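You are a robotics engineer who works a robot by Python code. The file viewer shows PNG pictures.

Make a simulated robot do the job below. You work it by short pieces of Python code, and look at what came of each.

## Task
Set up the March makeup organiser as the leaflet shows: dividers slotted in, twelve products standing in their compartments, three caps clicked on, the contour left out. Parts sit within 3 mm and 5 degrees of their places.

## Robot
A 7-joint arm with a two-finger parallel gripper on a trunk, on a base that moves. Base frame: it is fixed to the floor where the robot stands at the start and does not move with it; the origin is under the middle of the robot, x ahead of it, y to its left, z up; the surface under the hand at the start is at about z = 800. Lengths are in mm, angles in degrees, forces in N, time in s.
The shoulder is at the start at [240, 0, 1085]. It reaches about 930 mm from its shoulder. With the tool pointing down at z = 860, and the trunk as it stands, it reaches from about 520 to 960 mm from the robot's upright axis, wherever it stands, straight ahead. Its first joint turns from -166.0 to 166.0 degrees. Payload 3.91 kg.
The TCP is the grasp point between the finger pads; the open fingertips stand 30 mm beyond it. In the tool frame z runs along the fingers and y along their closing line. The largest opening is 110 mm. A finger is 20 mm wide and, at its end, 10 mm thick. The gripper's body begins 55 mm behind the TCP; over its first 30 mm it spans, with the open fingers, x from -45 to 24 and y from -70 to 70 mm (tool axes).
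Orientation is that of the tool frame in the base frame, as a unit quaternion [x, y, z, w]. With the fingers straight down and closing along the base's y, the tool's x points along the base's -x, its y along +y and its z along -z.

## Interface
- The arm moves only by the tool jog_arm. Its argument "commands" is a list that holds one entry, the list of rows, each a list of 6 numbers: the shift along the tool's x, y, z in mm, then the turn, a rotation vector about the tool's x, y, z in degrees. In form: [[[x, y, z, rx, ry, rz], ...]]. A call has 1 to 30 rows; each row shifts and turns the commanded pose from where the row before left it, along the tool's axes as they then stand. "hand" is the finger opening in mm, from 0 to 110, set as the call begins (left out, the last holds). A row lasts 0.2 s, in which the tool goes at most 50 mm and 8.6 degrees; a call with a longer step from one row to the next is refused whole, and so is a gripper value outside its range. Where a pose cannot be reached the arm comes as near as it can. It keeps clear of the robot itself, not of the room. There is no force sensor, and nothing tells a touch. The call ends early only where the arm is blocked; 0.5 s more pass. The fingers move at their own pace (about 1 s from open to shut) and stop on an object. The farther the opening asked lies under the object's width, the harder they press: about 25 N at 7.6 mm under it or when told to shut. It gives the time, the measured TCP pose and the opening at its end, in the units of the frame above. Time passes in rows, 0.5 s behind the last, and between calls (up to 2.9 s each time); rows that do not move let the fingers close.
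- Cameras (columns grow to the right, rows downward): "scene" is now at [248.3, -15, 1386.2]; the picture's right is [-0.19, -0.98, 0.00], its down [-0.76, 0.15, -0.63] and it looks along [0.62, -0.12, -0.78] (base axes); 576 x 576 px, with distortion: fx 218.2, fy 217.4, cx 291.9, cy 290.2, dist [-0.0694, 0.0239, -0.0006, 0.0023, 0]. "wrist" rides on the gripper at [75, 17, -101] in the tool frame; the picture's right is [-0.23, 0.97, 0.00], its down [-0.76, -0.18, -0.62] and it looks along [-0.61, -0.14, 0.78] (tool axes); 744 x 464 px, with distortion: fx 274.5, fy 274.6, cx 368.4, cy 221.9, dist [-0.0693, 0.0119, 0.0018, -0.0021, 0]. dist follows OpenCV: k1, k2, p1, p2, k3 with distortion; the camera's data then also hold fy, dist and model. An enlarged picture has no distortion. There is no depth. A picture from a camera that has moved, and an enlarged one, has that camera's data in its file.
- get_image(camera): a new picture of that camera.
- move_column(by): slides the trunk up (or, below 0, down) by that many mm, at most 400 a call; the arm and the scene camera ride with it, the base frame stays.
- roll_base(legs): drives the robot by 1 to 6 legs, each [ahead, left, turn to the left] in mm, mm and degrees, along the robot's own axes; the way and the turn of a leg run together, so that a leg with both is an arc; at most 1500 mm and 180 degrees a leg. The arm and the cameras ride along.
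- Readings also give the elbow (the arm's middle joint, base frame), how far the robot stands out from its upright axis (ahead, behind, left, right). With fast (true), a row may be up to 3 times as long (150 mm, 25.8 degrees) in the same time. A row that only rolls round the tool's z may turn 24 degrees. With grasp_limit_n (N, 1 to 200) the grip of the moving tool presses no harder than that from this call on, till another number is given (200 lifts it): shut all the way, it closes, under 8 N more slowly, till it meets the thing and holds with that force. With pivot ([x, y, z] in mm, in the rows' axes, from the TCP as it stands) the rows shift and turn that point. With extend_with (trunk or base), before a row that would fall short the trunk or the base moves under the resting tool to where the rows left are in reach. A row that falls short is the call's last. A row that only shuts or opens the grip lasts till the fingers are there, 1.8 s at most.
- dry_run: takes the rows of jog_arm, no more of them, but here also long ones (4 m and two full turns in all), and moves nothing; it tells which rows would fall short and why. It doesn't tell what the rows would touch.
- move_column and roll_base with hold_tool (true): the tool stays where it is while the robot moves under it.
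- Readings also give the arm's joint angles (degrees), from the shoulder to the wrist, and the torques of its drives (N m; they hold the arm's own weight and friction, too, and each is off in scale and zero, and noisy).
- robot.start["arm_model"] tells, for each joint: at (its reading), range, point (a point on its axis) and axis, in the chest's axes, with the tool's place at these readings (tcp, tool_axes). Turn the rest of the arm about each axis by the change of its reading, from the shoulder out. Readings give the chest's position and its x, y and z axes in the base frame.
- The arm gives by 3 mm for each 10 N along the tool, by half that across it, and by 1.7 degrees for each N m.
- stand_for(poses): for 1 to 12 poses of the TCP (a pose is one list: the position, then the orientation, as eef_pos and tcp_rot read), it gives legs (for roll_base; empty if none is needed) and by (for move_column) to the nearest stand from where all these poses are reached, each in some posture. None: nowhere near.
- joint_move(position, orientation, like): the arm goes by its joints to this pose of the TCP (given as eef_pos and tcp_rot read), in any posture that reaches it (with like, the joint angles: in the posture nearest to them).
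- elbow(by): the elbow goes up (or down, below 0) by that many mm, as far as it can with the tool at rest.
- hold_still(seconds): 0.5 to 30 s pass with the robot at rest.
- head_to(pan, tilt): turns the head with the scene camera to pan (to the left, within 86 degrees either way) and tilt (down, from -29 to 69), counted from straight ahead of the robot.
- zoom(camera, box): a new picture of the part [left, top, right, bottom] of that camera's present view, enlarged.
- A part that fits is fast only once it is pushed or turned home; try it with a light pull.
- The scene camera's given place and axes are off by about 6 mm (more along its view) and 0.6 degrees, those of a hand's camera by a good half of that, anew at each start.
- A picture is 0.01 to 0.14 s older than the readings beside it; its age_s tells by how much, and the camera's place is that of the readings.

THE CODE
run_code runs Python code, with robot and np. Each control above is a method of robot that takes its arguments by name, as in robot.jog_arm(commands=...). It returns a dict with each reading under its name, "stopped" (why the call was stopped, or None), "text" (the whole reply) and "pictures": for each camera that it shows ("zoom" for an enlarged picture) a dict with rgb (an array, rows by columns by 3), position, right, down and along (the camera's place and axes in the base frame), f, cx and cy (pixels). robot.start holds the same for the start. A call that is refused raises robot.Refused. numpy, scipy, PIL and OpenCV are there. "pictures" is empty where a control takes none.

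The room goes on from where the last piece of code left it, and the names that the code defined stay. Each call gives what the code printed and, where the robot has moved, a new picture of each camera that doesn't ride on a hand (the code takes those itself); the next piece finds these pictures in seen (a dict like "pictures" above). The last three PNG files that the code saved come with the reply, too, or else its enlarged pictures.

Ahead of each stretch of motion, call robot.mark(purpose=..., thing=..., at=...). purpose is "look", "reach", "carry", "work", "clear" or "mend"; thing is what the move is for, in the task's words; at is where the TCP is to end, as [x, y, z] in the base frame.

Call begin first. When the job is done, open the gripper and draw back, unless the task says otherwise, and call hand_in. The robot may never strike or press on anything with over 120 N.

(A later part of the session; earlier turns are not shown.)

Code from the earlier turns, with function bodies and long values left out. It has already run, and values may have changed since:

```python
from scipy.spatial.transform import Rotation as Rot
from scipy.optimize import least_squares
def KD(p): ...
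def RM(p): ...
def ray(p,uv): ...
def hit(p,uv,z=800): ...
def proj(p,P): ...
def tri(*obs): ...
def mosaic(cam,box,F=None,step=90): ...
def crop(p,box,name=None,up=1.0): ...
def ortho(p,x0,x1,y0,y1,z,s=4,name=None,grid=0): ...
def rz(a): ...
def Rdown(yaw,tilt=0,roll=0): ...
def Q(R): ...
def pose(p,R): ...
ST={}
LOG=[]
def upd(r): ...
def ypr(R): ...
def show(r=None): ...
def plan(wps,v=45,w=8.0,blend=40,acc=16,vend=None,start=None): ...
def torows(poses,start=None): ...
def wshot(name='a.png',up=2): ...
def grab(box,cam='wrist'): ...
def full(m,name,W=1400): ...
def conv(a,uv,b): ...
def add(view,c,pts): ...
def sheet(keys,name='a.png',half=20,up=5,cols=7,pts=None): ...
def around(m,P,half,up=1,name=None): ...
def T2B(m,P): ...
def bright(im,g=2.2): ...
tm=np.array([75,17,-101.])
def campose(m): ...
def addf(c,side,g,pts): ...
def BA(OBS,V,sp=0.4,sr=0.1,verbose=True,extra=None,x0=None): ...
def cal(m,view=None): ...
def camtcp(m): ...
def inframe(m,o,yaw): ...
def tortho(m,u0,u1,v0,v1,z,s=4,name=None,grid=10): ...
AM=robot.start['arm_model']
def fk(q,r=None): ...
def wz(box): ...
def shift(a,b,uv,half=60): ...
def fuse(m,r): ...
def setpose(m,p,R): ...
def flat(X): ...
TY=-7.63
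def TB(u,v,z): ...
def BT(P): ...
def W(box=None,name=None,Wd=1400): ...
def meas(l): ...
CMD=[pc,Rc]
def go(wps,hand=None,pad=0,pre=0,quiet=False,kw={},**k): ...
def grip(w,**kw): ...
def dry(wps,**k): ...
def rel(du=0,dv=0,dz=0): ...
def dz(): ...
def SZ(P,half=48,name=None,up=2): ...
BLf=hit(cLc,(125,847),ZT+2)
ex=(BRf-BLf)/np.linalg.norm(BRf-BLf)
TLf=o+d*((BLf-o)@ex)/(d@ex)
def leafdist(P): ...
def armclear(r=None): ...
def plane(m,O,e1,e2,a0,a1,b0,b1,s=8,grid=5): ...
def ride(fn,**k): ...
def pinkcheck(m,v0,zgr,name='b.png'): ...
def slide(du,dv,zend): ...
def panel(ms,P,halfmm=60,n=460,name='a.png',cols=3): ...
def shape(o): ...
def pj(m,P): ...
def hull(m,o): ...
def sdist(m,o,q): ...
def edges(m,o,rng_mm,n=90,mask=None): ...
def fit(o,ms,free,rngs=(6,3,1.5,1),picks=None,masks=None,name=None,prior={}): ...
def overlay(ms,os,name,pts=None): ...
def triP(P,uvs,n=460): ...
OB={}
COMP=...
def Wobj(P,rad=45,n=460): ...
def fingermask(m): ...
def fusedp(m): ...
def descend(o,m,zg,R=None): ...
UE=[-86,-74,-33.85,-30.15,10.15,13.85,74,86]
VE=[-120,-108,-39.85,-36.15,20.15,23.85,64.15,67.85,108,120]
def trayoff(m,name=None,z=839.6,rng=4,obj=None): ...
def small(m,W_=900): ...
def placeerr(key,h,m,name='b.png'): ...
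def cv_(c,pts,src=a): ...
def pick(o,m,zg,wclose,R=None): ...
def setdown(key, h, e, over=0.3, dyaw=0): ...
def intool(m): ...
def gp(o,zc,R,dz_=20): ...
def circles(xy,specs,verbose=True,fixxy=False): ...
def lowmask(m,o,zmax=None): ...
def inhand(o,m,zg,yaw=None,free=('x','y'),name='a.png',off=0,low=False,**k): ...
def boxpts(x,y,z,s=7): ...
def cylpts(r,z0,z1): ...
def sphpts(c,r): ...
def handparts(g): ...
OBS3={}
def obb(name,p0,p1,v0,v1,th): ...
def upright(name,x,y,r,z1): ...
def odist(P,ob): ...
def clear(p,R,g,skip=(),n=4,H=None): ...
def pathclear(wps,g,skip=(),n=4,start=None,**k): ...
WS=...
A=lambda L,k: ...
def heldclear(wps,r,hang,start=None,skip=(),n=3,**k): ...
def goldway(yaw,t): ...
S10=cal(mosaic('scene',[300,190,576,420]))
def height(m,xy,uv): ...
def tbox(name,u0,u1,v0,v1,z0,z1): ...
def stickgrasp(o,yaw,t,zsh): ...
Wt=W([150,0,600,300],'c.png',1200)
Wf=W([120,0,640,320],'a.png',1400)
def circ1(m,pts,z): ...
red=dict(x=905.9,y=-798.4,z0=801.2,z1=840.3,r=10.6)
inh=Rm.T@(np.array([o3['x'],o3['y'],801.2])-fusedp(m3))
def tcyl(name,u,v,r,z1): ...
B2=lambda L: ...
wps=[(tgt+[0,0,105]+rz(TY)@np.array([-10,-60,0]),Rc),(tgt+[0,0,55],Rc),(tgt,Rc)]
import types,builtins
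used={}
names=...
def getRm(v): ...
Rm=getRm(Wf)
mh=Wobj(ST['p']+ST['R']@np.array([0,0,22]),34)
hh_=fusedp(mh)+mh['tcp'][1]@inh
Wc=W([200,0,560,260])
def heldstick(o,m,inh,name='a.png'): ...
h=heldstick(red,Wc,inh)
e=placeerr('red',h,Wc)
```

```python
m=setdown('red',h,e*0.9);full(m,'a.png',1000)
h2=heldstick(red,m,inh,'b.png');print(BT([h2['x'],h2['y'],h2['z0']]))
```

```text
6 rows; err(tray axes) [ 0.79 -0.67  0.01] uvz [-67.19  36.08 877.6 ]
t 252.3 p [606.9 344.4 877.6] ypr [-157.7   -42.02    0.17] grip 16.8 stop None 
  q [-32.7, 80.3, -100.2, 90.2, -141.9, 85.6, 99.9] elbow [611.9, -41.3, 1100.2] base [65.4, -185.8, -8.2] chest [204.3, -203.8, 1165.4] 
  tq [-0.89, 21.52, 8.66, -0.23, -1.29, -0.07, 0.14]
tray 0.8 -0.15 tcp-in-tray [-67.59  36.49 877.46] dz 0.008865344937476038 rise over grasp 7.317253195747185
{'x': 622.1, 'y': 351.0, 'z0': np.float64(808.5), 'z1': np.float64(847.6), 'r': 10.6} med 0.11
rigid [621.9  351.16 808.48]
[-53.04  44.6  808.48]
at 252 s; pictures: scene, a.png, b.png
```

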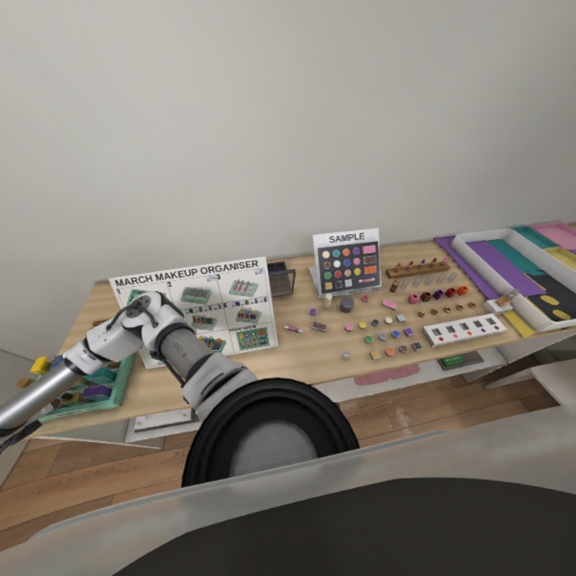

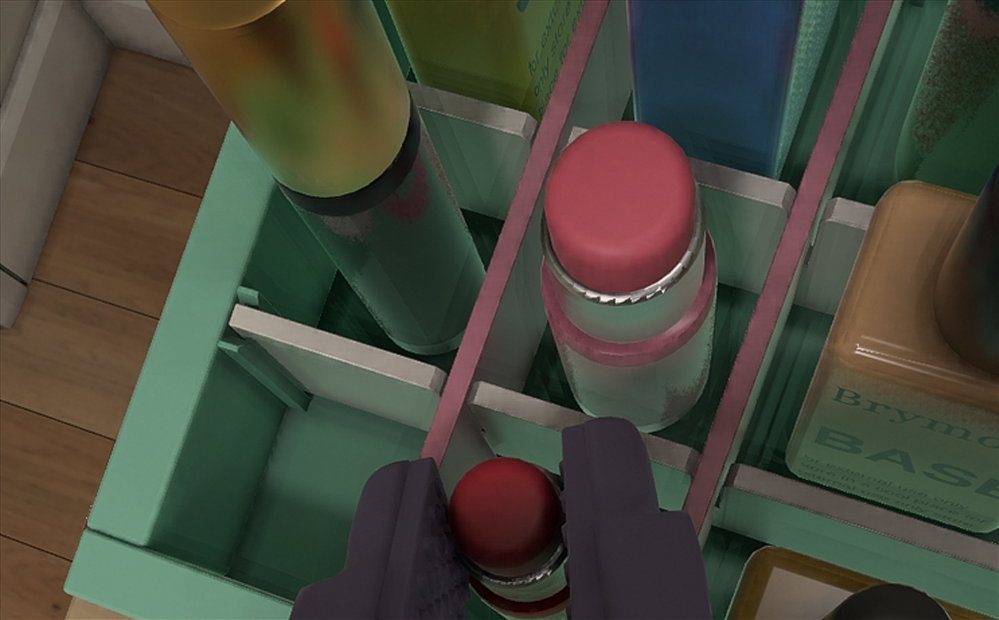

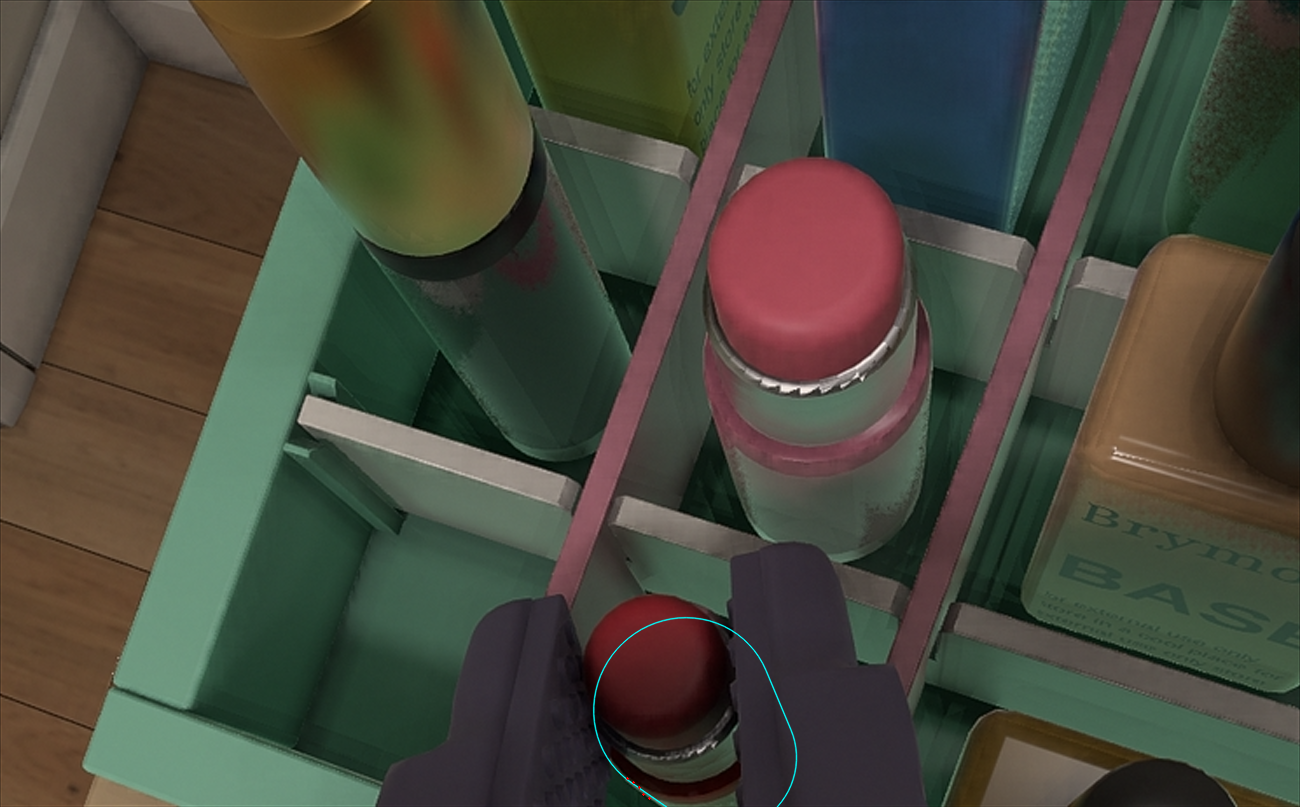

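```python
brown=dict(x=697.6,y=-792.2,z0=801.2,z1=840.3,r=11.6)
Gb,Rb=stickgrasp(brown,TY-30,22,840.3)
R0_=CMD[1]
wps=[(CMD[0]+[0,0,22]-25*R0_[:,2],None),(CMD[0]+[0,0,65]-60*R0_[:,2],None),(TB(10,-300,1010),Rdown(-110,-15)),(TB(45,-640,1000),Rdown(-70,0)),(TB(90,-980,965),Rdown(TY-33,18)),(Gb-50*Rb[:,2],Rb)]
pc_=pathclear(wps,26,('brown',),5,blend=45);print(pc_,clear(Gb,Rb,28,('brown',)));r=dry(wps+[(Gb,Rb)],blend=45)
```

```text
[(10.6, 'finger', 't_gold'), (11.7, 'finger', 't_goldcap'), (13.5, 'finger', 't_blush'), (18.2, 'finger', 't_tray'), (20.7, 'finger', 't_base')] [(18.9, 'finger', 'samppal'), (21.4, 'finger', 'tubes'), (30.4, 'finger', 'sample'), (35.4, 'finger', 'sampfoot')]
16 2 every row is in reach
at 252 s; pictures: scene
```

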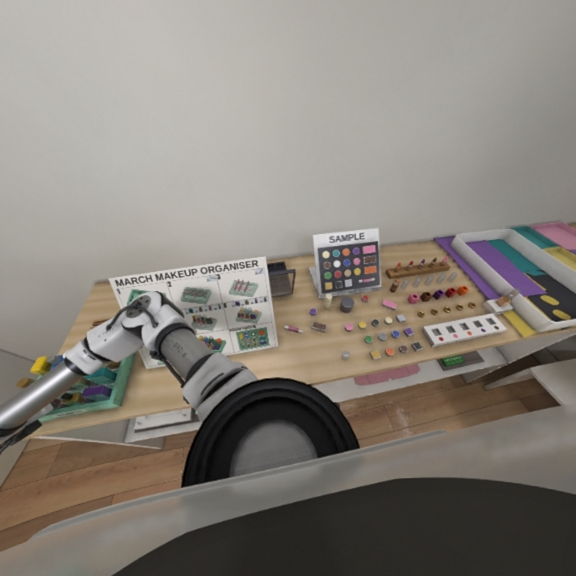

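```python
print(len(plan(wps,start=tuple(CMD),blend=45,v=49.5,w=8.4,vend=12)))
robot.mark(purpose='clear',thing='red lipstick',at=[float(x) for x in wps[1][0]])
grip(25.5)
Wr=W([230,60,490,222],'b.png',1000);Wred=Wr
rr=fit(dict(red,x=h2['x'],y=h2['y'],z0=809,z1=848.1),[Wr],['x','y'],masks=[lowmask(Wr,dict(red,x=h2['x'],y=h2['y'],z0=809,z1=848.1))],rngs=(2,1),name='c.png');print(BT([rr['x'],rr['y'],0]),trayoff(Wr))
robot.mark(purpose='reach',thing='brown SPICE stick',at=[float(x) for x in Gb])
go(wps,blend=45,v=49.5,w=8.4,vend=12)
Wg=Wobj([brown['x'],brown['y'],835],40)
o2=fit(brown,[Wg],['x','y','r'],masks=[lowmask(Wg,brown)],name='a.png');print(armclear())
```

```text
29
grip 25.6 t 253.1 uvz [-67.29  36.06 877.6 ] d [ 0.69 -0.69  0.01] None
{'x': 621.7, 'y': 350.8, 'z0': 809, 'z1': 848.1, 'r': 10.6} med 0.06
[-53.39  44.39   0.  ] (np.float64(0.5499999999999838), np.float64(-1.4210854715202004e-14))
29 rows; err(tray axes) [ 2.   -2.23  0.48] uvz [  151.69 -1066.83   919.7 ]
t 259.5 p [ 677.4 -777.8  919.7] ypr [-37.56  22.07  -0.05] grip 25.6 stop None 
  q [90.0, 81.6, -88.2, 78.4, -105.7, 69.1, -160.6] elbow [288.8, -577.5, 1114.3] base [65.4, -185.8, -8.2] chest [203.0, -205.5, 1165.6] 
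  tq [-0.59, 23.11, 8.47, 0.66, -0.55, -0.61, 0.17]
{'x': 697.3, 'y': -793.0, 'z0': 801.2, 'z1': 840.3, 'r': 11.8} med 0.1
{'upper': np.float64(454.099315607724), 'elbow': np.float64(493.0531835662834), 'fore': np.float64(449.42893691215954), 'hand': np.float64(449.5134194091028)}
at 260 s; pictures: scene, b.png, c.png, a.png
```

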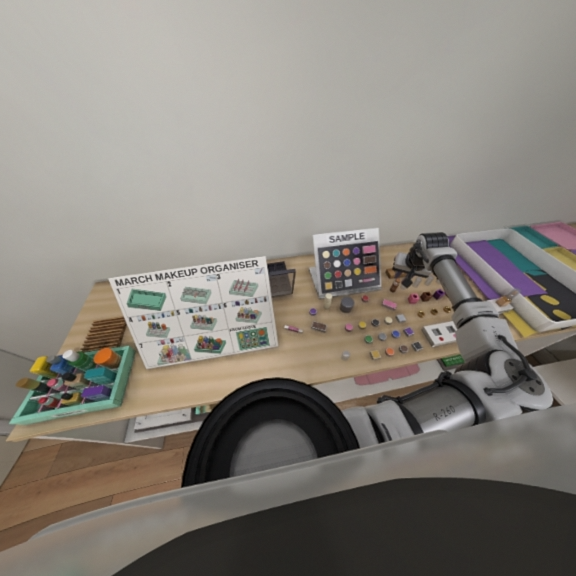

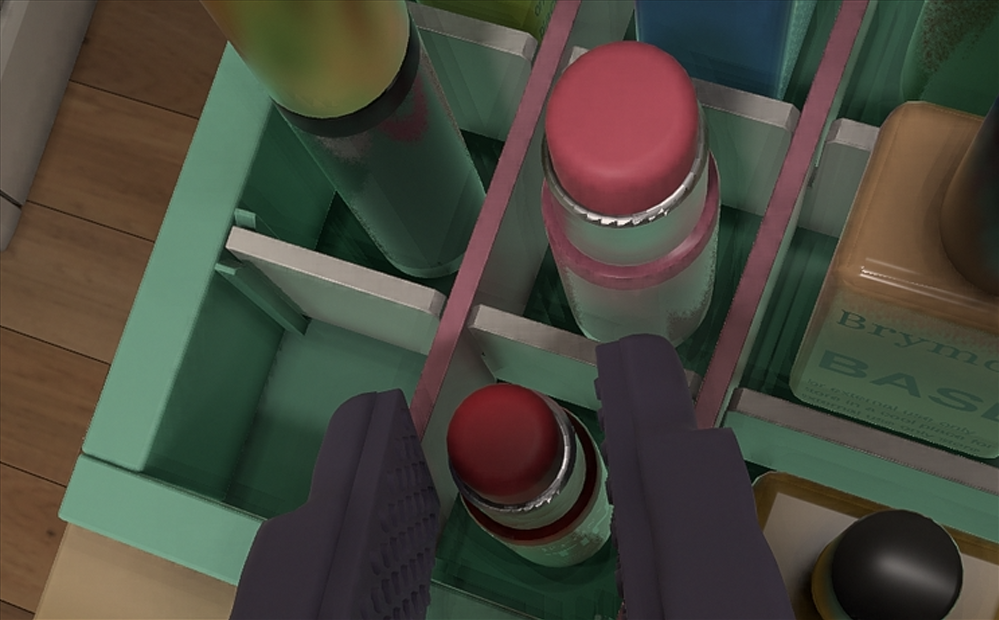

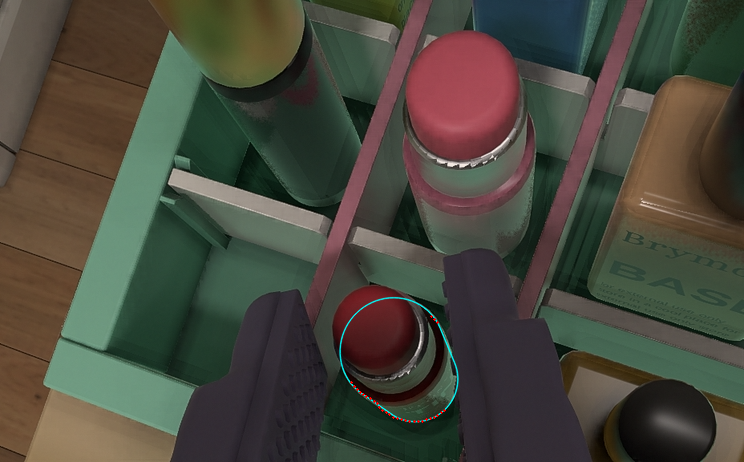

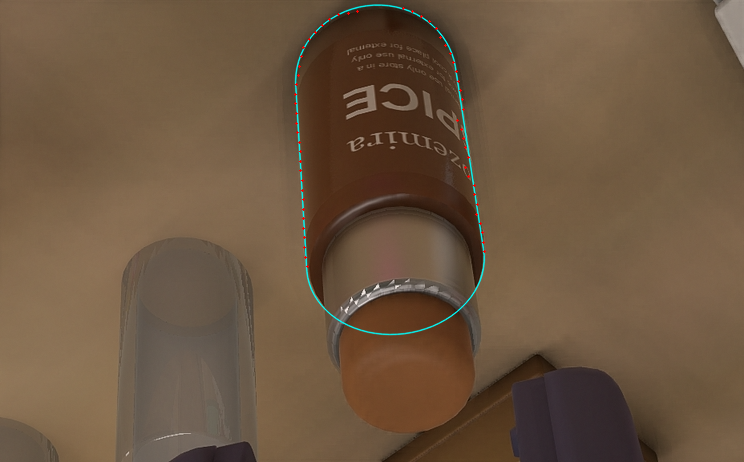

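```python
xyB,sB=circles([o2['x'],o2['y']],{'j':(840,9.7,[(Wg,[(325,250),(345,222),(395,207),(445,220),(468,250)])]),'t':(854,9.7,[(Wg,[(328,340),(345,297),(398,277),(450,290),(480,330)])])},fixxy=True)
zsh=float(sB['j'][0]);brown=dict(o2,z1=zsh);OB['brown']=brown
Gb,Rb=stickgrasp(brown,TY-30,22,zsh+0.3);d=Gb-fusedp(Wg);print(d)
assert 838<zsh<843
go([(CMD[0]+d,Rb)],hand=32,v=20,acc=8,vend=6)
m2=Wobj([brown['x'],brown['y'],835],40)
o3=fit(brown,[m2],['x','y'],masks=[lowmask(m2,brown)],rngs=(2.5,1.5,1),name='a.png')
d=stickgrasp(o3,TY-30,22,zsh+0.3)[0]-fusedp(m2);print('left',d,ypr(m2['tcp'][1]))
```

```text
[ 697.28 -792.96] {'j': (840.94, 9.89), 't': (853.69, 9.75)} rms 0.15
[ 12.95 -10.06 -45.88]
6 rows; err(tray axes) [ 0.57 -1.66  0.56] uvz [  164.42 -1074.51   873.9 ]
t 261.3 p [ 689.  -787.1  873.9] ypr [-37.55  22.21  -0.13] grip 31.7 stop None 
  q [86.9, 77.9, -89.4, 72.4, -108.0, 65.7, -162.9] elbow [307.8, -571.5, 1090.1] base [65.4, -185.8, -8.2] chest [203.6, -205.3, 1164.3] 
  tq [-1.08, 23.35, 8.42, 0.82, -0.46, -0.62, 0.1]
{'x': 697.6, 'y': -793.0, 'z0': 801.2, 'z1': 840.9, 'r': 11.8} med 0.08
left [ 1.61 -0.61  0.3 ] [-37.61  22.22  -0.05]
at 261 s; pictures: scene, a.png
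```

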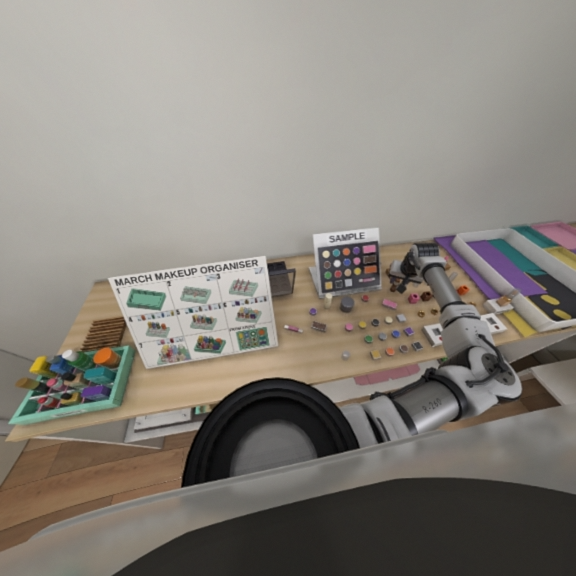

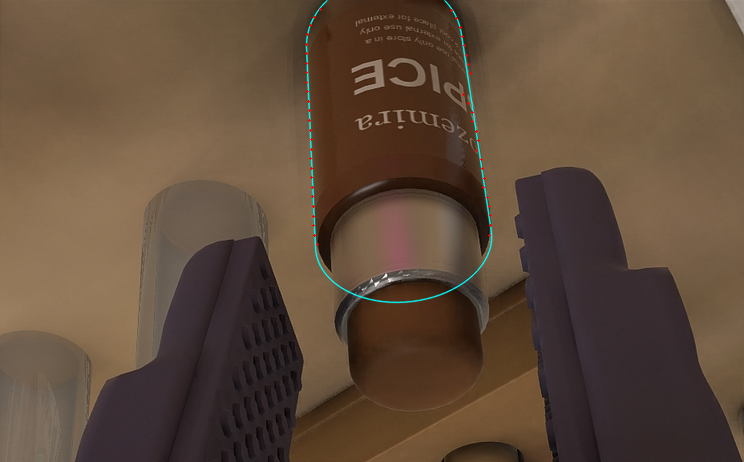

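```python
go([(CMD[0]+d*[1,1,0],None)],hand=12,pad=4,quiet=True);print('grip',ST['r']['gripper_width'])
m3=Wobj([brown['x'],brown['y'],828],48);zg=fusedp(m3)[2]
o3=fit(o3,[m3],['x','y'],masks=[lowmask(m3,brown)],rngs=(2.5,1.5,1),name='a.png')
inh=m3['tcp'][1].T@(np.array([o3['x'],o3['y'],801.2])-fusedp(m3));print(zg,inh)
OBS3.pop('brown');tcyl('t_red',-54,44.4,12,872)
for yr in(0,15,30):
    Rp=Rdown(TY+yr,22);print(yr,clear(TB(-54,88,809.2)-Rp@inh,Rp,28,(),3))
Rp=Rdown(TY+15,22);tgt8=TB(-54,88,809.2)-Rp@inh;tgt=tgt8+[0,0,38]
wps=[(CMD[0]+[0,0,25],None),(rel(-35,15,110),None),(TB(80,-800,1040),Rdown(-40,18)),(TB(55,-450,1045),Rdown(-20,18)),(tgt+[0,0,105]+rz(TY)@np.array([0,-60,0]),Rp),(tgt+[0,0,55],Rp),(tgt,Rp)]
kwp=dict(blend=45,v=49.5,w=8.4,vend=9)
print(len(plan(wps,start=tuple(CMD),**kwp)),pathclear(wps,20,**kwp),heldclear(wps,22,75,**kwp));r=dry(wps+[(tgt8,Rp)],**kwp)
```

```text
grip 18.4
{'x': 698.1, 'y': -792.4, 'z0': 801.2, 'z1': 840.9, 'r': 11.8} med 0.07
872.9260180749649 [18.74  0.2  69.82]
0 [(6.9, 'finger', 't_red'), (8.7, 'finger', 't_tray'), (20.5, 'finger', 't_blush')]
15 [(3.0, 'finger', 't_red'), (8.7, 'finger', 't_tray'), (16.7, 'finger', 't_blush')]
30 [(3.0, 'finger', 't_red'), (8.7, 'finger', 't_tray'), (11.5, 'finger', 't_masc')]
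32 [(17.4, 'finger', 't_masc'), (18.0, 'finger', 't_red'), (23.5, 'finger', 'samppal'), (30.2, 'finger', 'tubes')] [(4.2, 't_tray'), (9.1, 't_red'), (20.0, 't_masc')]
17 2 every row is in reach
at 262 s; pictures: scene, a.png
```

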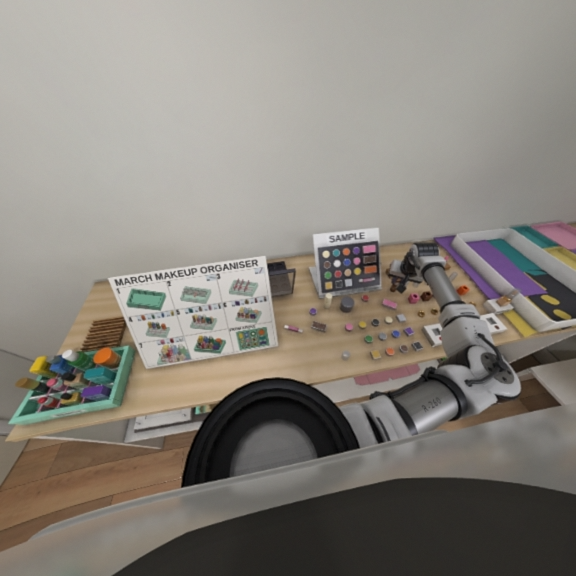

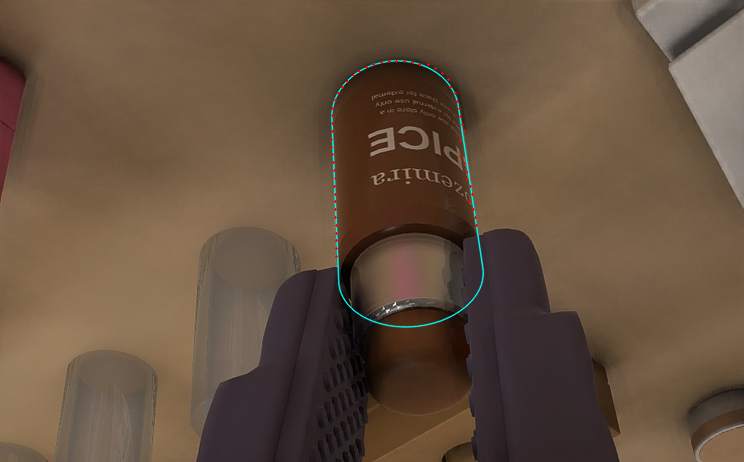

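```python
Rp=Rdown(TY,22);tgt8=TB(-54,88,809.2)-Rp@inh;tgt=tgt8+[0,0,38]
wps=[(CMD[0]+[0,0,22],None),(rel(-40,35,100),None),(TB(65,-640,1035),Rdown(-30,18)),(TB(48,-400,1035),Rdown(-18,18)),(tgt+[0,0,78]+rz(TY)@np.array([-4,-40,0]),Rp),(tgt+[0,0,45],Rp),(tgt,Rp)]
kwp=dict(blend=45,v=49.8,w=8.4,vend=11,acc=20)
pc_=pathclear(wps,20,**kwp);hc_=heldclear(wps,22,75,n=6,**kwp)
print(len(plan(wps,start=tuple(CMD),**kwp)),pc_,hc_);r=dry(wps+[(tgt8,Rp)],**kwp)
if 'every row' in r['text'] and pc_[0][0]>10 and min(d_ for d_,n_ in hc_ if n_ not in('t_tray','t_red'))>12:
    robot.mark(purpose='carry',thing='brown SPICE stick',at=[float(x) for x in tgt8])
    go(wps,**kwp)
    Wc=W([200,0,560,260]);h=heldstick(brown,Wc,inh);e=placeerr('brown',h,Wc);print(ypr(Wc['tcp'][1]),armclear())
```

```text
30 [(18.6, 'finger', 't_red'), (21.3, 'finger', 't_masc'), (24.0, 'finger', 'samppal'), (32.0, 'finger', 'tubes')] [(4.2, 't_tray'), (11.4, 't_red'), (18.6, 'samppal'), (20.2, 'sampfoot'), (20.4, 't_masc'), (20.5, 'leaflet')]
16 2 every row is in reach
30 rows; err(tray axes) [ 1.4  -0.9   1.05] uvz [-61.39  86.9  920.  ]
t 268.8 p [619.4 394.  920. ] ypr [-7.71 22.08 -0.01] grip 18.4 stop None 
  q [-49.6, 89.9, -100.3, 55.2, -105.6, 87.5, -73.8] elbow [546.8, 48.2, 1162.0] base [65.4, -185.8, -8.2] chest [202.0, -205.3, 1165.8] 
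  tq [-0.62, 26.3, 6.49, -1.76, -0.94, -0.09, 0.19]
{'x': 628.0, 'y': 393.0, 'z0': np.float64(848.1), 'z1': np.float64(887.9), 'r': 11.8} med 0.1
rigid [627.95 392.96 848.12]
tray off -0.65 -0.3 thing [-52.7   87.06] tcp [-61.76  86.93 919.85] correction [-1.95  0.64]
[-7.69 22.17 -0.1 ] {'upper': np.float64(269.9622052401689), 'elbow': np.float64(257.54762395077734), 'fore': np.float64(257.54762395077734), 'hand': np.float64(285.43556134038)}
at 269 s; pictures: scene, a.png, b.png
```

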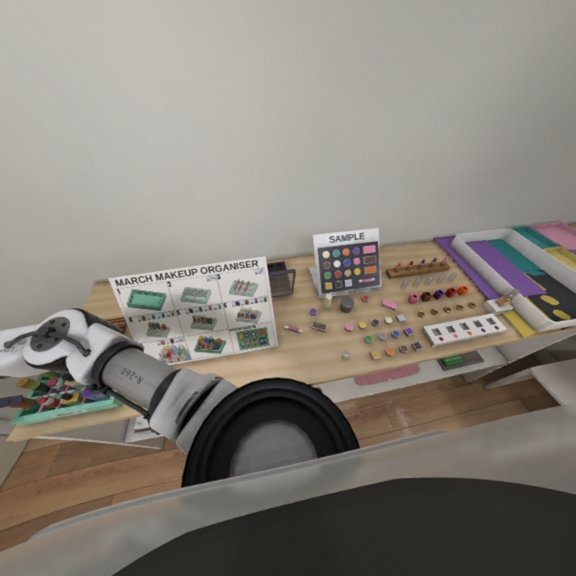

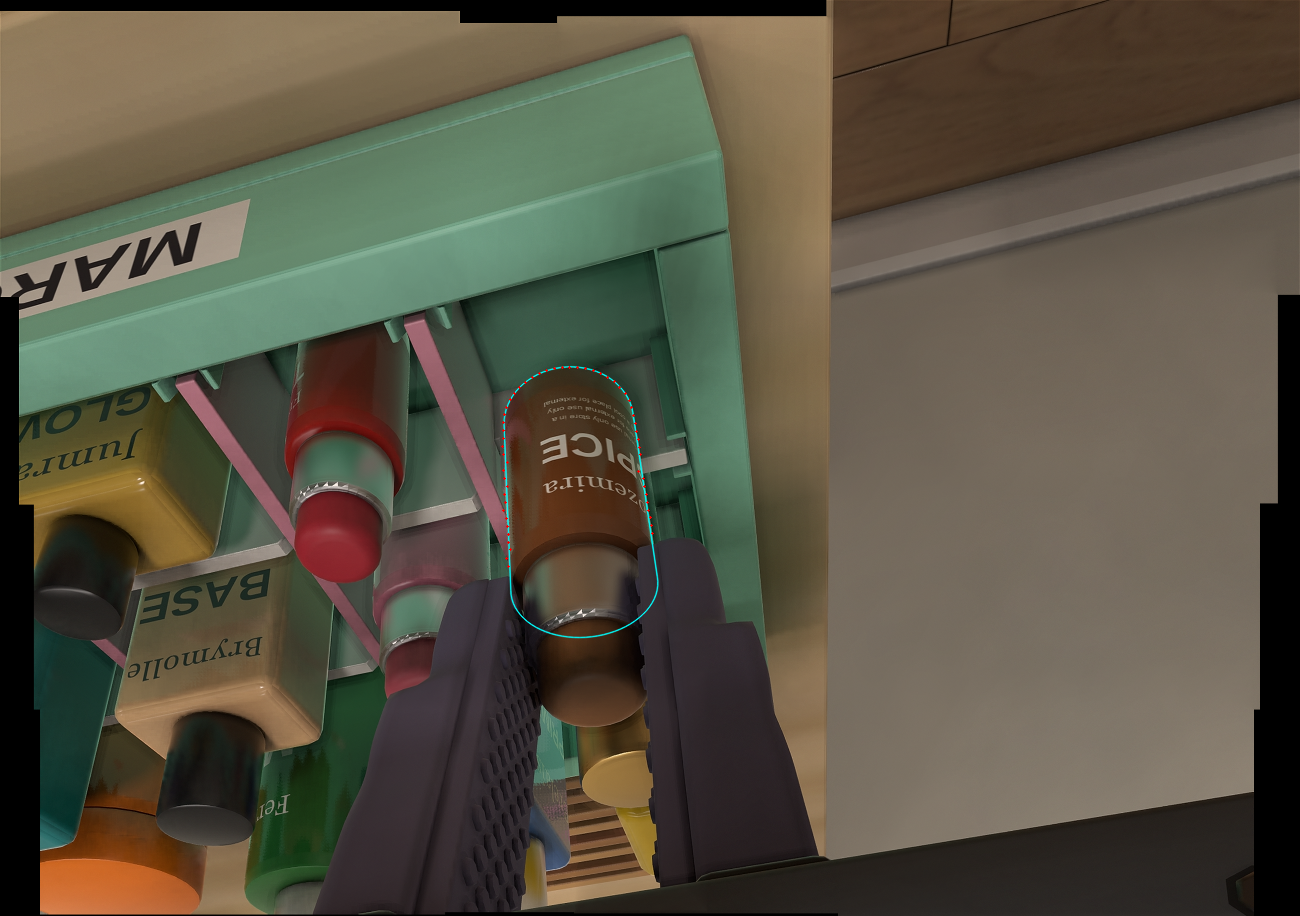

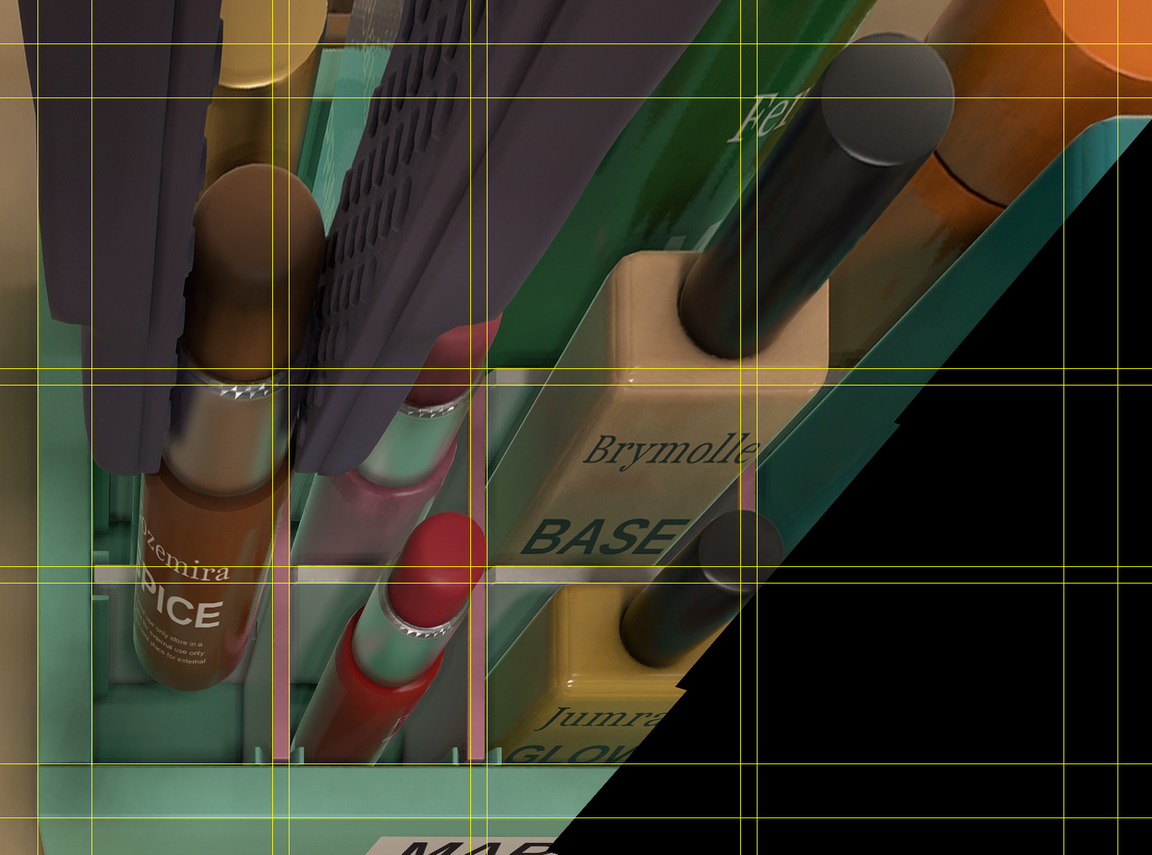

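```python
m=setdown('brown',h,e*0.9);full(m,'a.png',1000)
h2=heldstick(brown,m,inh,'b.png');print(BT([h2['x'],h2['y'],h2['z0']]))
Sc=SZ(TB(-57,-798,815),24,None,2)
panel([Sc,S10,WS],TB(-57,-798,815),30,500,'c.png');
```

```text
6 rows; err(tray axes) [ 1.13 -1.45  0.15] uvz [-63.41  86.93 880.4 ]
t 270.2 p [617.4 394.3 880.4] ypr [-7.71 22.08 -0.01] grip 18.4 stop None 
  q [-50.6, 86.9, -101.9, 53.4, -106.9, 84.6, -73.1] elbow [540.0, 51.5, 1140.0] base [65.4, -185.8, -8.2] chest [202.0, -205.4, 1165.9] 
  tq [-1.23, 25.11, 5.99, -1.23, -0.8, -0.05, 0.16]
tray -1.15 -0.35 tcp-in-tray [-62.34  87.48 880.48] dz 0.1466412407972939 rise over grasp 7.550401658562691
{'x': 625.9, 'y': 393.6, 'z0': np.float64(808.7), 'z1': np.float64(848.5), 'r': 11.8} med 0.19
rigid [626.27 393.42 808.75]
[-54.88  87.33 808.75]
at 270 s; pictures: scene, a.png, b.png, c.png
```

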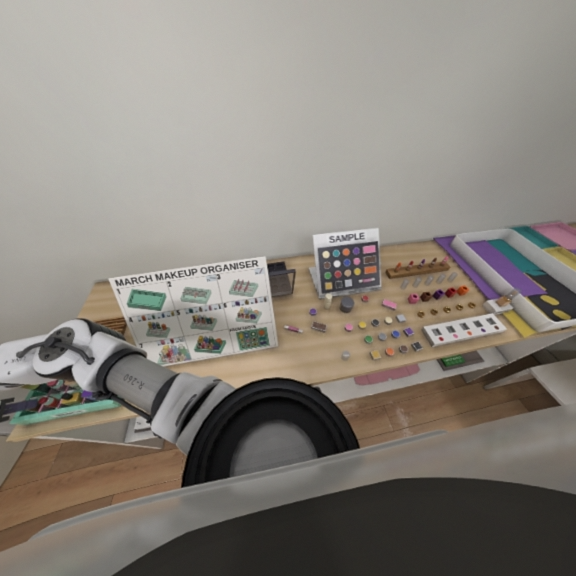

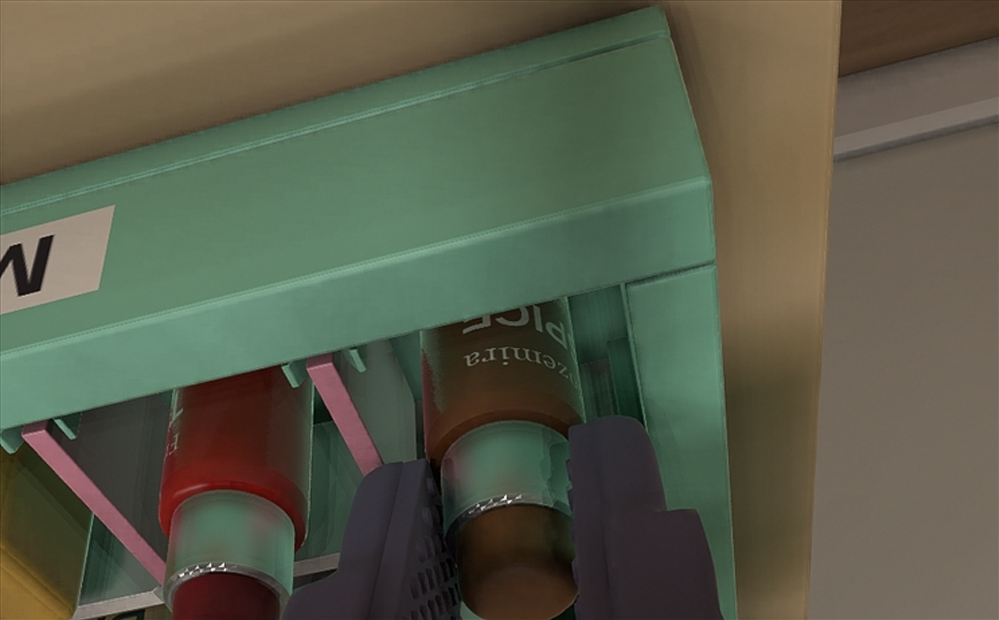

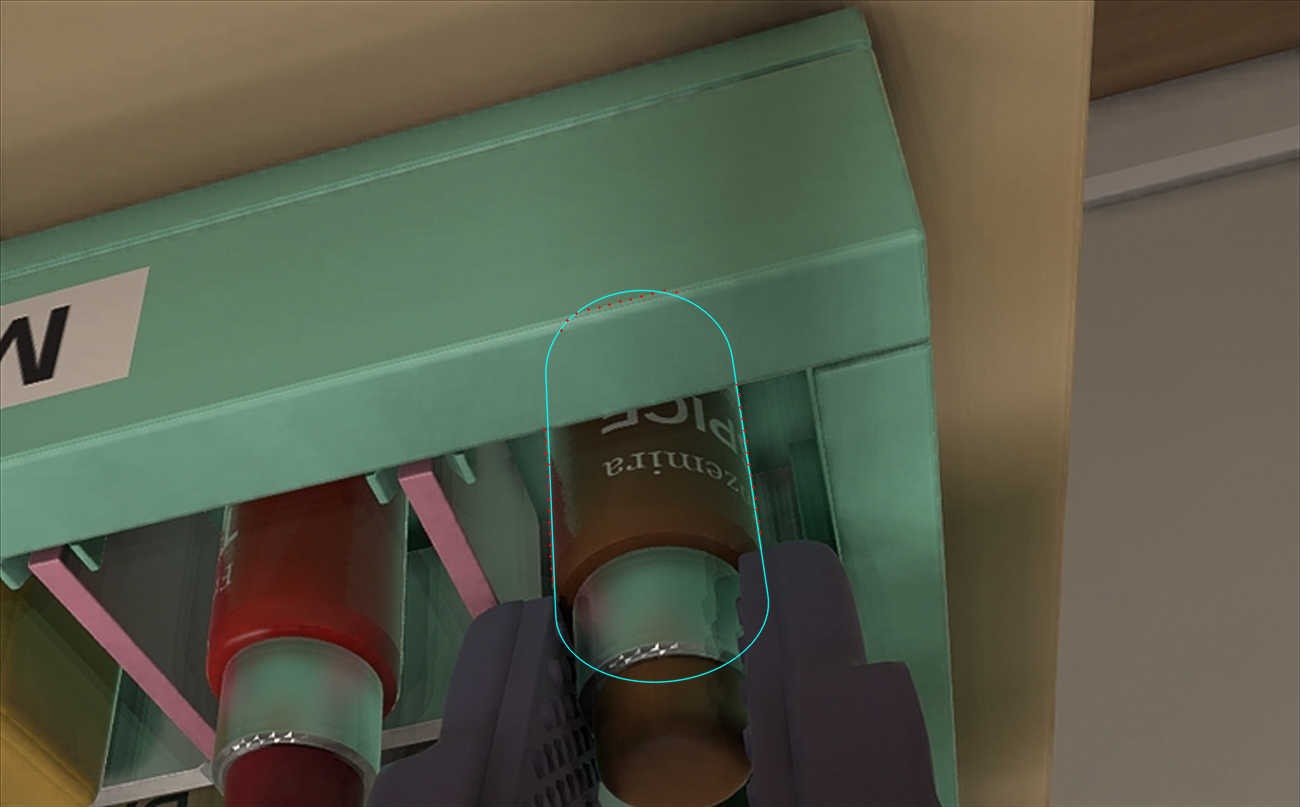

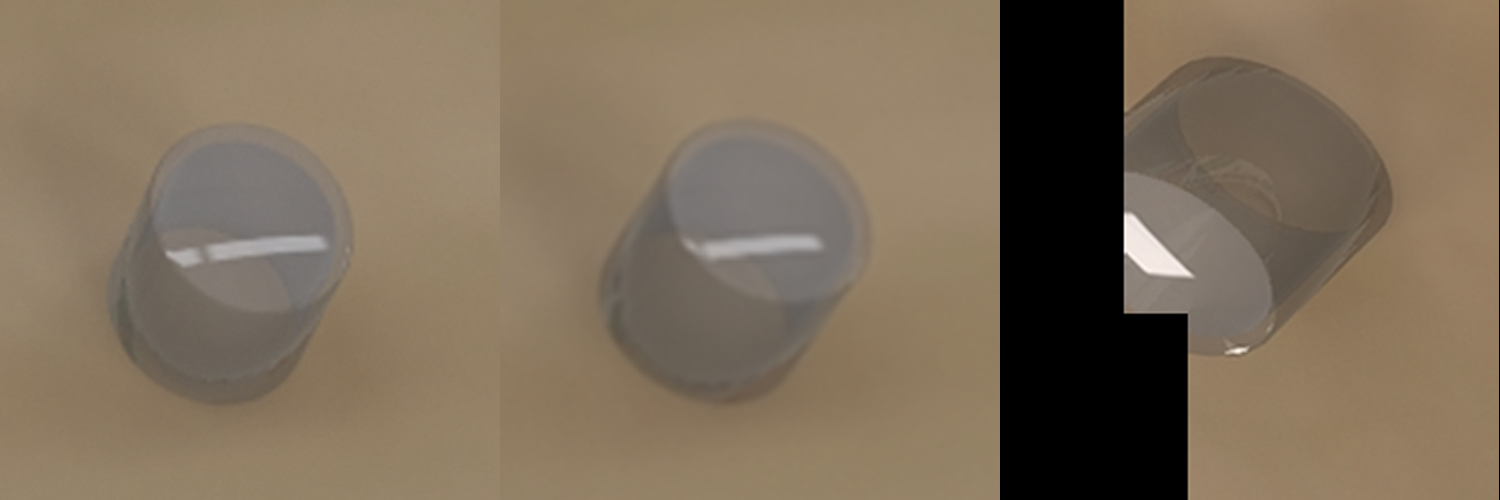

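```python
cc=fit(dict(x=TB(-57,-798,0)[0],y=TB(-57,-798,0)[1],z0=801.2,z1=826,r=11.8),panel([Sc,S10],TB(-57,-798,815),30,500,None),['x','y','z1','r'],rngs=(3,1.5,1),name='a.png');OB['ccap']=cc
RNG=np.array(AM['range'])
def chest_at(u,v,z=1166):
    b=TB(u,v,0);return {'chest position':(b+rz(TY)@np.array([138,0,z])).tolist(),'chest axes':rz(TY).T.tolist()}
def ik(p,R,ch,q2,q0=None):
    q0=np.array(q0 if q0 is not None else [30,q2,-80,70,-80,80,-100],float)
    def res(q):
        P,Q,pts=fk(q,ch);return np.r_[P-p,Rot.from_matrix(Q@R.T).as_rotvec()*300,(pts[3][2]-q2)*0.05]
    s=least_squares(res,np.clip(q0,RNG[:,0]+1,RNG[:,1]-1),bounds=(RNG[:,0],RNG[:,1]));P,Q,pts=fk(s.x,ch)
    seg=lambda a,b:leafdist(np.linspace(a,b,30)).min()
    return s.x.round(0),round(float(np.linalg.norm(P-p)),1),BT(pts[3]).round(0),round(float(seg(pts[4],pts[5]))),round(float(seg(pts[5],P)))
def capgrasp(o,yaw,t,depth=14):
    R=Rdown(yaw,t);return gp(o,o['z1']-depth/2,R,30-depth/2),R
for bv in(-178,-60,60):
  for nm in('pcap','rcap'):
    for yr,t in((0,0),(0,12),(-45,15),(-70,20)):
        G_,R_=capgrasp(OB[nm],TY+yr,t)
        print(bv,nm,yr,t,clear(G_,R_,36,(),1)[0],[ik(G_,R_,chest_at(-535,bv),ez,[30,80,-80,70,-80,80,-100])[1:] for ez in(1100,1300)])
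```

```text
{'x': 505.9, 'y': -480.5, 'z0': 801.2, 'z1': 827.8, 'r': 12.0} med 0.12
-178 pcap 0 0 (82.4, 'wrist', 'wall') [(0.0, array([  34., -308., 1100.]), 11, 165), (0.1, array([  49., -213., 1265.]), 98, 165)]
-178 pcap 0 12 (67.2, 'wrist', 'leaflet') [(0.0, array([  20., -340., 1100.]), 2, 132), (0.0, array([  40., -224., 1290.]), 84, 132)]
-178 pcap -45 15 (95.0, 'body', 'wall') [(0.0, array([  35., -305., 1100.]), 5, 170), (0.1, array([  46., -196., 1279.]), 109, 169)]
-178 pcap -70 20 (83.2, 'body', 'wall') [(0.0, array([  47., -269., 1100.]), 12, 204), (0.1, array([  52., -171., 1260.]), 124, 204)]
-178 rcap 0 0 (6.1, 'wrist', 'wall') [(0.0, array([  39., -295., 1100.]), 17, 207), (0.3, array([  57., -240., 1209.]), 97, 206)]
-178 rcap 0 12 (39.7, 'aux', 'wall') [(0.0, array([  16., -347., 1100.]), 10, 160), (0.1, array([  44., -265., 1249.]), 91, 160)]
-178 rcap -45 15 (18.7, 'body', 'wall') [(0.0, array([  30., -318., 1100.]), 11, 171), (0.2, array([  52., -239., 1241.]), 92, 171)]
-178 rcap -70 20 (6.9, 'body', 'wall') [(0.0, array([  43., -281., 1100.]), 12, 195), (0.2, array([  59., -212., 1221.]), 91, 195)]
-60 pcap 0 0 (82.4, 'wrist', 'wall') [(0.0, array([  -3., -260., 1100.]), 8, 165), (0.1, array([  32., -166., 1272.]), 105, 165)]
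-60 pcap 0 12 (67.2, 'wrist', 'leaflet') [(0.0, array([ -27., -292., 1100.]), 13, 132), (0.0, array([  19., -179., 1296.]), 90, 132)]
-60 pcap -45 15 (95.0, 'body', 'wall') [(0.0, array([  -7., -266., 1100.]), 29, 169), (0.0, array([  30., -153., 1291.]), 120, 169)]
-60 pcap -70 20 (83.2, 'body', 'wall') [(0.0, array([  12., -237., 1100.]), 37, 204), (0.1, array([  40., -131., 1276.]), 140, 204)]
-60 rcap 0 0 (6.1, 'wrist', 'wall') [(0.0, array([  20., -221., 1100.]), 15, 207), (0.6, array([  40., -190., 1188.]), 80, 206)]
-60 rcap 0 12 (39.7, 'aux', 'wall') [(0.0, array([ -14., -276., 1100.]), 8, 160), (0.2, array([  26., -205., 1241.]), 83, 160)]
-60 rcap -45 15 (18.7, 'body', 'wall') [(0.0, array([  -0., -256., 1100.]), 8, 171), (0.2, array([  35., -184., 1240.]), 87, 171)]
-60 rcap -70 20 (6.9, 'body', 'wall') [(0.0, array([  17., -228., 1100.]), 8, 195), (0.2, array([  46., -160., 1224.]), 93, 195)]
60 pcap 0 0 (82.4, 'wrist', 'wall') [(0.0, array([ -40., -185., 1100.]), 38, 165), (0.1, array([  10., -105., 1263.]), 112, 165)]
60 pcap 0 12 (67.2, 'wrist', 'leaflet') [(0.0, array([ -73., -217., 1100.]), 43, 132), (0.0, array([  -9., -121., 1288.]), 98, 132)]
60 pcap -45 15 (95.0, 'body', 'wall') [(0.0, array([ -54., -200., 1100.]), 64, 169), (0.0, array([   4., -100., 1288.]), 130, 169)]
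60 pcap -70 20 (83.2, 'body', 'wall') [(0.0, array([ -33., -178., 1100.]), 75, 204), (0.1, array([  18.,  -80., 1277.]), 154, 204)]
60 rcap 0 0 (6.1, 'wrist', 'wall') [(19.7, array([  -4., -148., 1120.]), 26, 184), (19.8, array([  -4., -147., 1124.]), 29, 184)]
60 rcap 0 12 (39.7, 'aux', 'wall') [(1.5, array([ -29., -178., 1117.]), 15, 158), (2.4, array([ -22., -174., 1149.]), 33, 157)]
60 rcap -45 15 (18.7, 'body', 'wall') [(0.0, array([ -22., -166., 1100.]), 8, 171), (0.3, array([  17., -112., 1218.]), 83, 170)]
60 rcap -70 20 (6.9, 'body', 'wall') [(0.0, array([  -5., -143., 1100.]), 30, 195), (0.3, array([  29.,  -92., 1207.]), 98, 195)]
at 270 s; pictures: a.png
```

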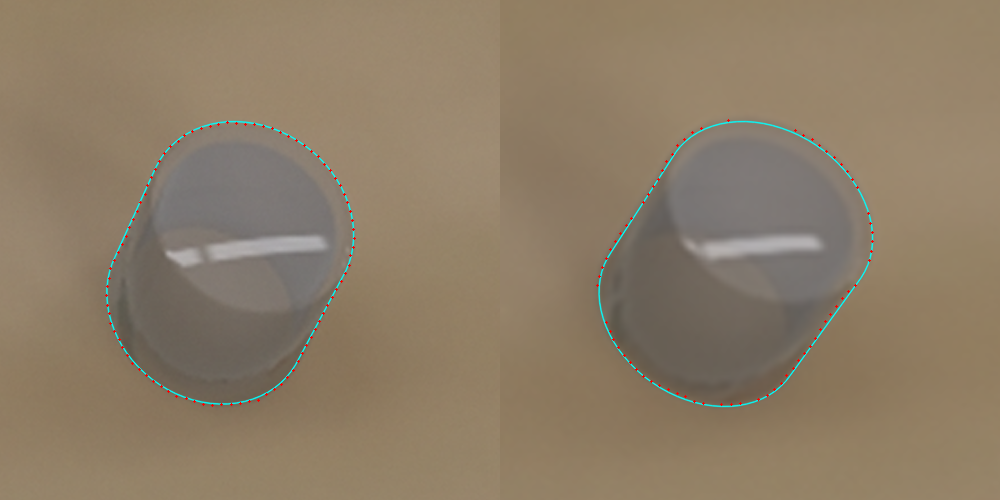

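```python
print(len(LOG),type(LOG[0]))
for r_ in LOG:
    try:
        p_=BT(r_['eef_pos'])
        if 120<r_['time']<172:
            print(r_['time'],p_.round(0),np.round(ypr(Rot.from_quat(r_['tcp_rot']).as_matrix())),'elbow',BT(r_['elbow']).round(0),'chest',BT(r_['chest position']).round(0),'fore',round(armclear(r_)['fore']),np.round(r_['joint angles']).astype(int).tolist())
    except Exception as e_: print(e_);break
```

```text
133 <class 'dict'>
120.7 [ -64. -400.  889.] [-37.   0.   0.] elbow [-383. -529. 1202.] chest [-417. -175. 1166.] fore 219 [106, 98, -107, 134, -96, 73, -123]
125.1 [ 44.  86. 933.] [-98.   0.   0.] elbow [  29. -264. 1231.] chest [-416. -176. 1164.] fore 181 [19, 102, -102, 115, -84, 74, 3]
126.6 [ 45.  89. 897.] [-98.   0.   0.] elbow [  38. -256. 1213.] chest [-416. -176. 1164.] fore 160 [18, 99, -106, 114, -88, 72, 4]
127.6 [ 44.  89. 893.] [-98.   0.   0.] elbow [  36. -255. 1212.] chest [-416. -176. 1164.] fore 159 [18, 99, -106, 114, -88, 72, 4]
131.2 [ 309. -155.  946.] [-79.  -0.   0.] elbow [   2. -346. 1195.] chest [-416. -176. 1164.] fore 110 [33, 96, -100, 72, -82, 82, -71]
132.3 [ 309. -154.  946.] [-79.  -0.   0.] elbow [   5. -312. 1264.] chest [-416. -177. 1167.] fore 139 [28, 109, -121, 72, -61, 69, -76]
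133.8 [ 310. -152.  889.] [-79.  -0.   0.] elbow [  16. -309. 1230.] chest [-416. -177. 1167.] fore 97 [26, 103, -123, 70, -64, 65, -75]
134.6 [ 311. -151.  891.] [-79.  -0.   0.] elbow [  15. -309. 1230.] chest [-416. -177. 1167.] fore 98 [26, 103, -123, 70, -64, 65, -75]
138.6 [-11. -73. 935.] [-8.  0. -0.] elbow [ -53. -420. 1237.] chest [-416. -177. 1167.] fore 208 [48, 102, -100, 138, -89, 74, -91]
140.1 [-11. -74. 899.] [-8.  0. -0.] elbow [ -50. -418. 1216.] chest [-416. -177. 1167.] fore 188 [47, 99, -106, 137, -96, 72, -90]
140.8 [-10. -76. 897.] [-8.  0. -0.] elbow [ -49. -416. 1219.] chest [-416. -177. 1167.] fore 188 [47, 99, -106, 137, -96, 72, -90]
144.6 [ 365. -216.  933.] [-54.  15.   0.] elbow [   7. -332. 1199.] chest [-416. -177. 1167.] fore 108 [31, 97, -107, 65, -91, 75, -98]
146.2 [ 364. -216.  933.] [-54.  15.   0.] elbow [  12. -265. 1288.] chest [-415. -177. 1166.] fore 144 [19, 114, -144, 66, -55, 55, -105]
147.7 [ 377. -227.  872.] [-54.  15.   0.] elbow [  24. -291. 1211.] chest [-415. -177. 1166.] fore 89 [22, 101, -131, 58, -72, 59, -103]
148.7 [ 377. -227.  872.] [-54.  15.   0.] elbow [  24. -291. 1211.] chest [-415. -177. 1166.] fore 88 [22, 101, -131, 58, -72, 59, -103]
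153.0 [-16.  -9. 917.] [-8. 15. -0.] elbow [  -3. -336. 1245.] chest [-416. -176. 1166.] fore 219 [32, 104, -106, 141, -108, 75, -68]
154.7 [-14.  -7. 879.] [-7. 15. -0.] elbow [   6. -332. 1221.] chest [-416. -176. 1167.] fore 196 [31, 101, -112, 140, -115, 73, -66]
155.4 [-14.  -7. 879.] [-7. 15. -0.] elbow [   6. -332. 1221.] chest [-416. -176. 1167.] fore 196 [31, 101, -112, 140, -115, 73, -66]
156.8 [-15.  -7. 983.] [-7. 15. -0.] elbow [ -19. -350. 1281.] chest [-416. -176. 1167.] fore 261 [36, 109, -94, 142, -96, 77, -73]
159.6 [ -15. -281.  983.] [-7. 15. -0.] elbow [ -20. -623. 1284.] chest [-417. -451. 1166.] fore 263 [36, 109, -94, 142, -96, 77, -73]
163.5 [  19. -818.  913.] [-30.  -0.  -0.] elbow [-334. -812. 1191.] chest [-416. -453. 1167.] fore 279 [98, 95, -101, 104, -88, 78, -153]
164.8 [  18. -817.  872.] [-30.  -0.  -0.] elbow [-330. -813. 1168.] chest [-416. -453. 1167.] fore 266 [97, 92, -105, 103, -91, 75, -152]
166.2 [  19. -816.  872.] [-30.  -0.  -0.] elbow [-332. -814. 1169.] chest [-416. -453. 1167.] fore 265 [97, 92, -105, 103, -91, 75, -152]
at 270 s; pictures: none, as the robot has not moved
```

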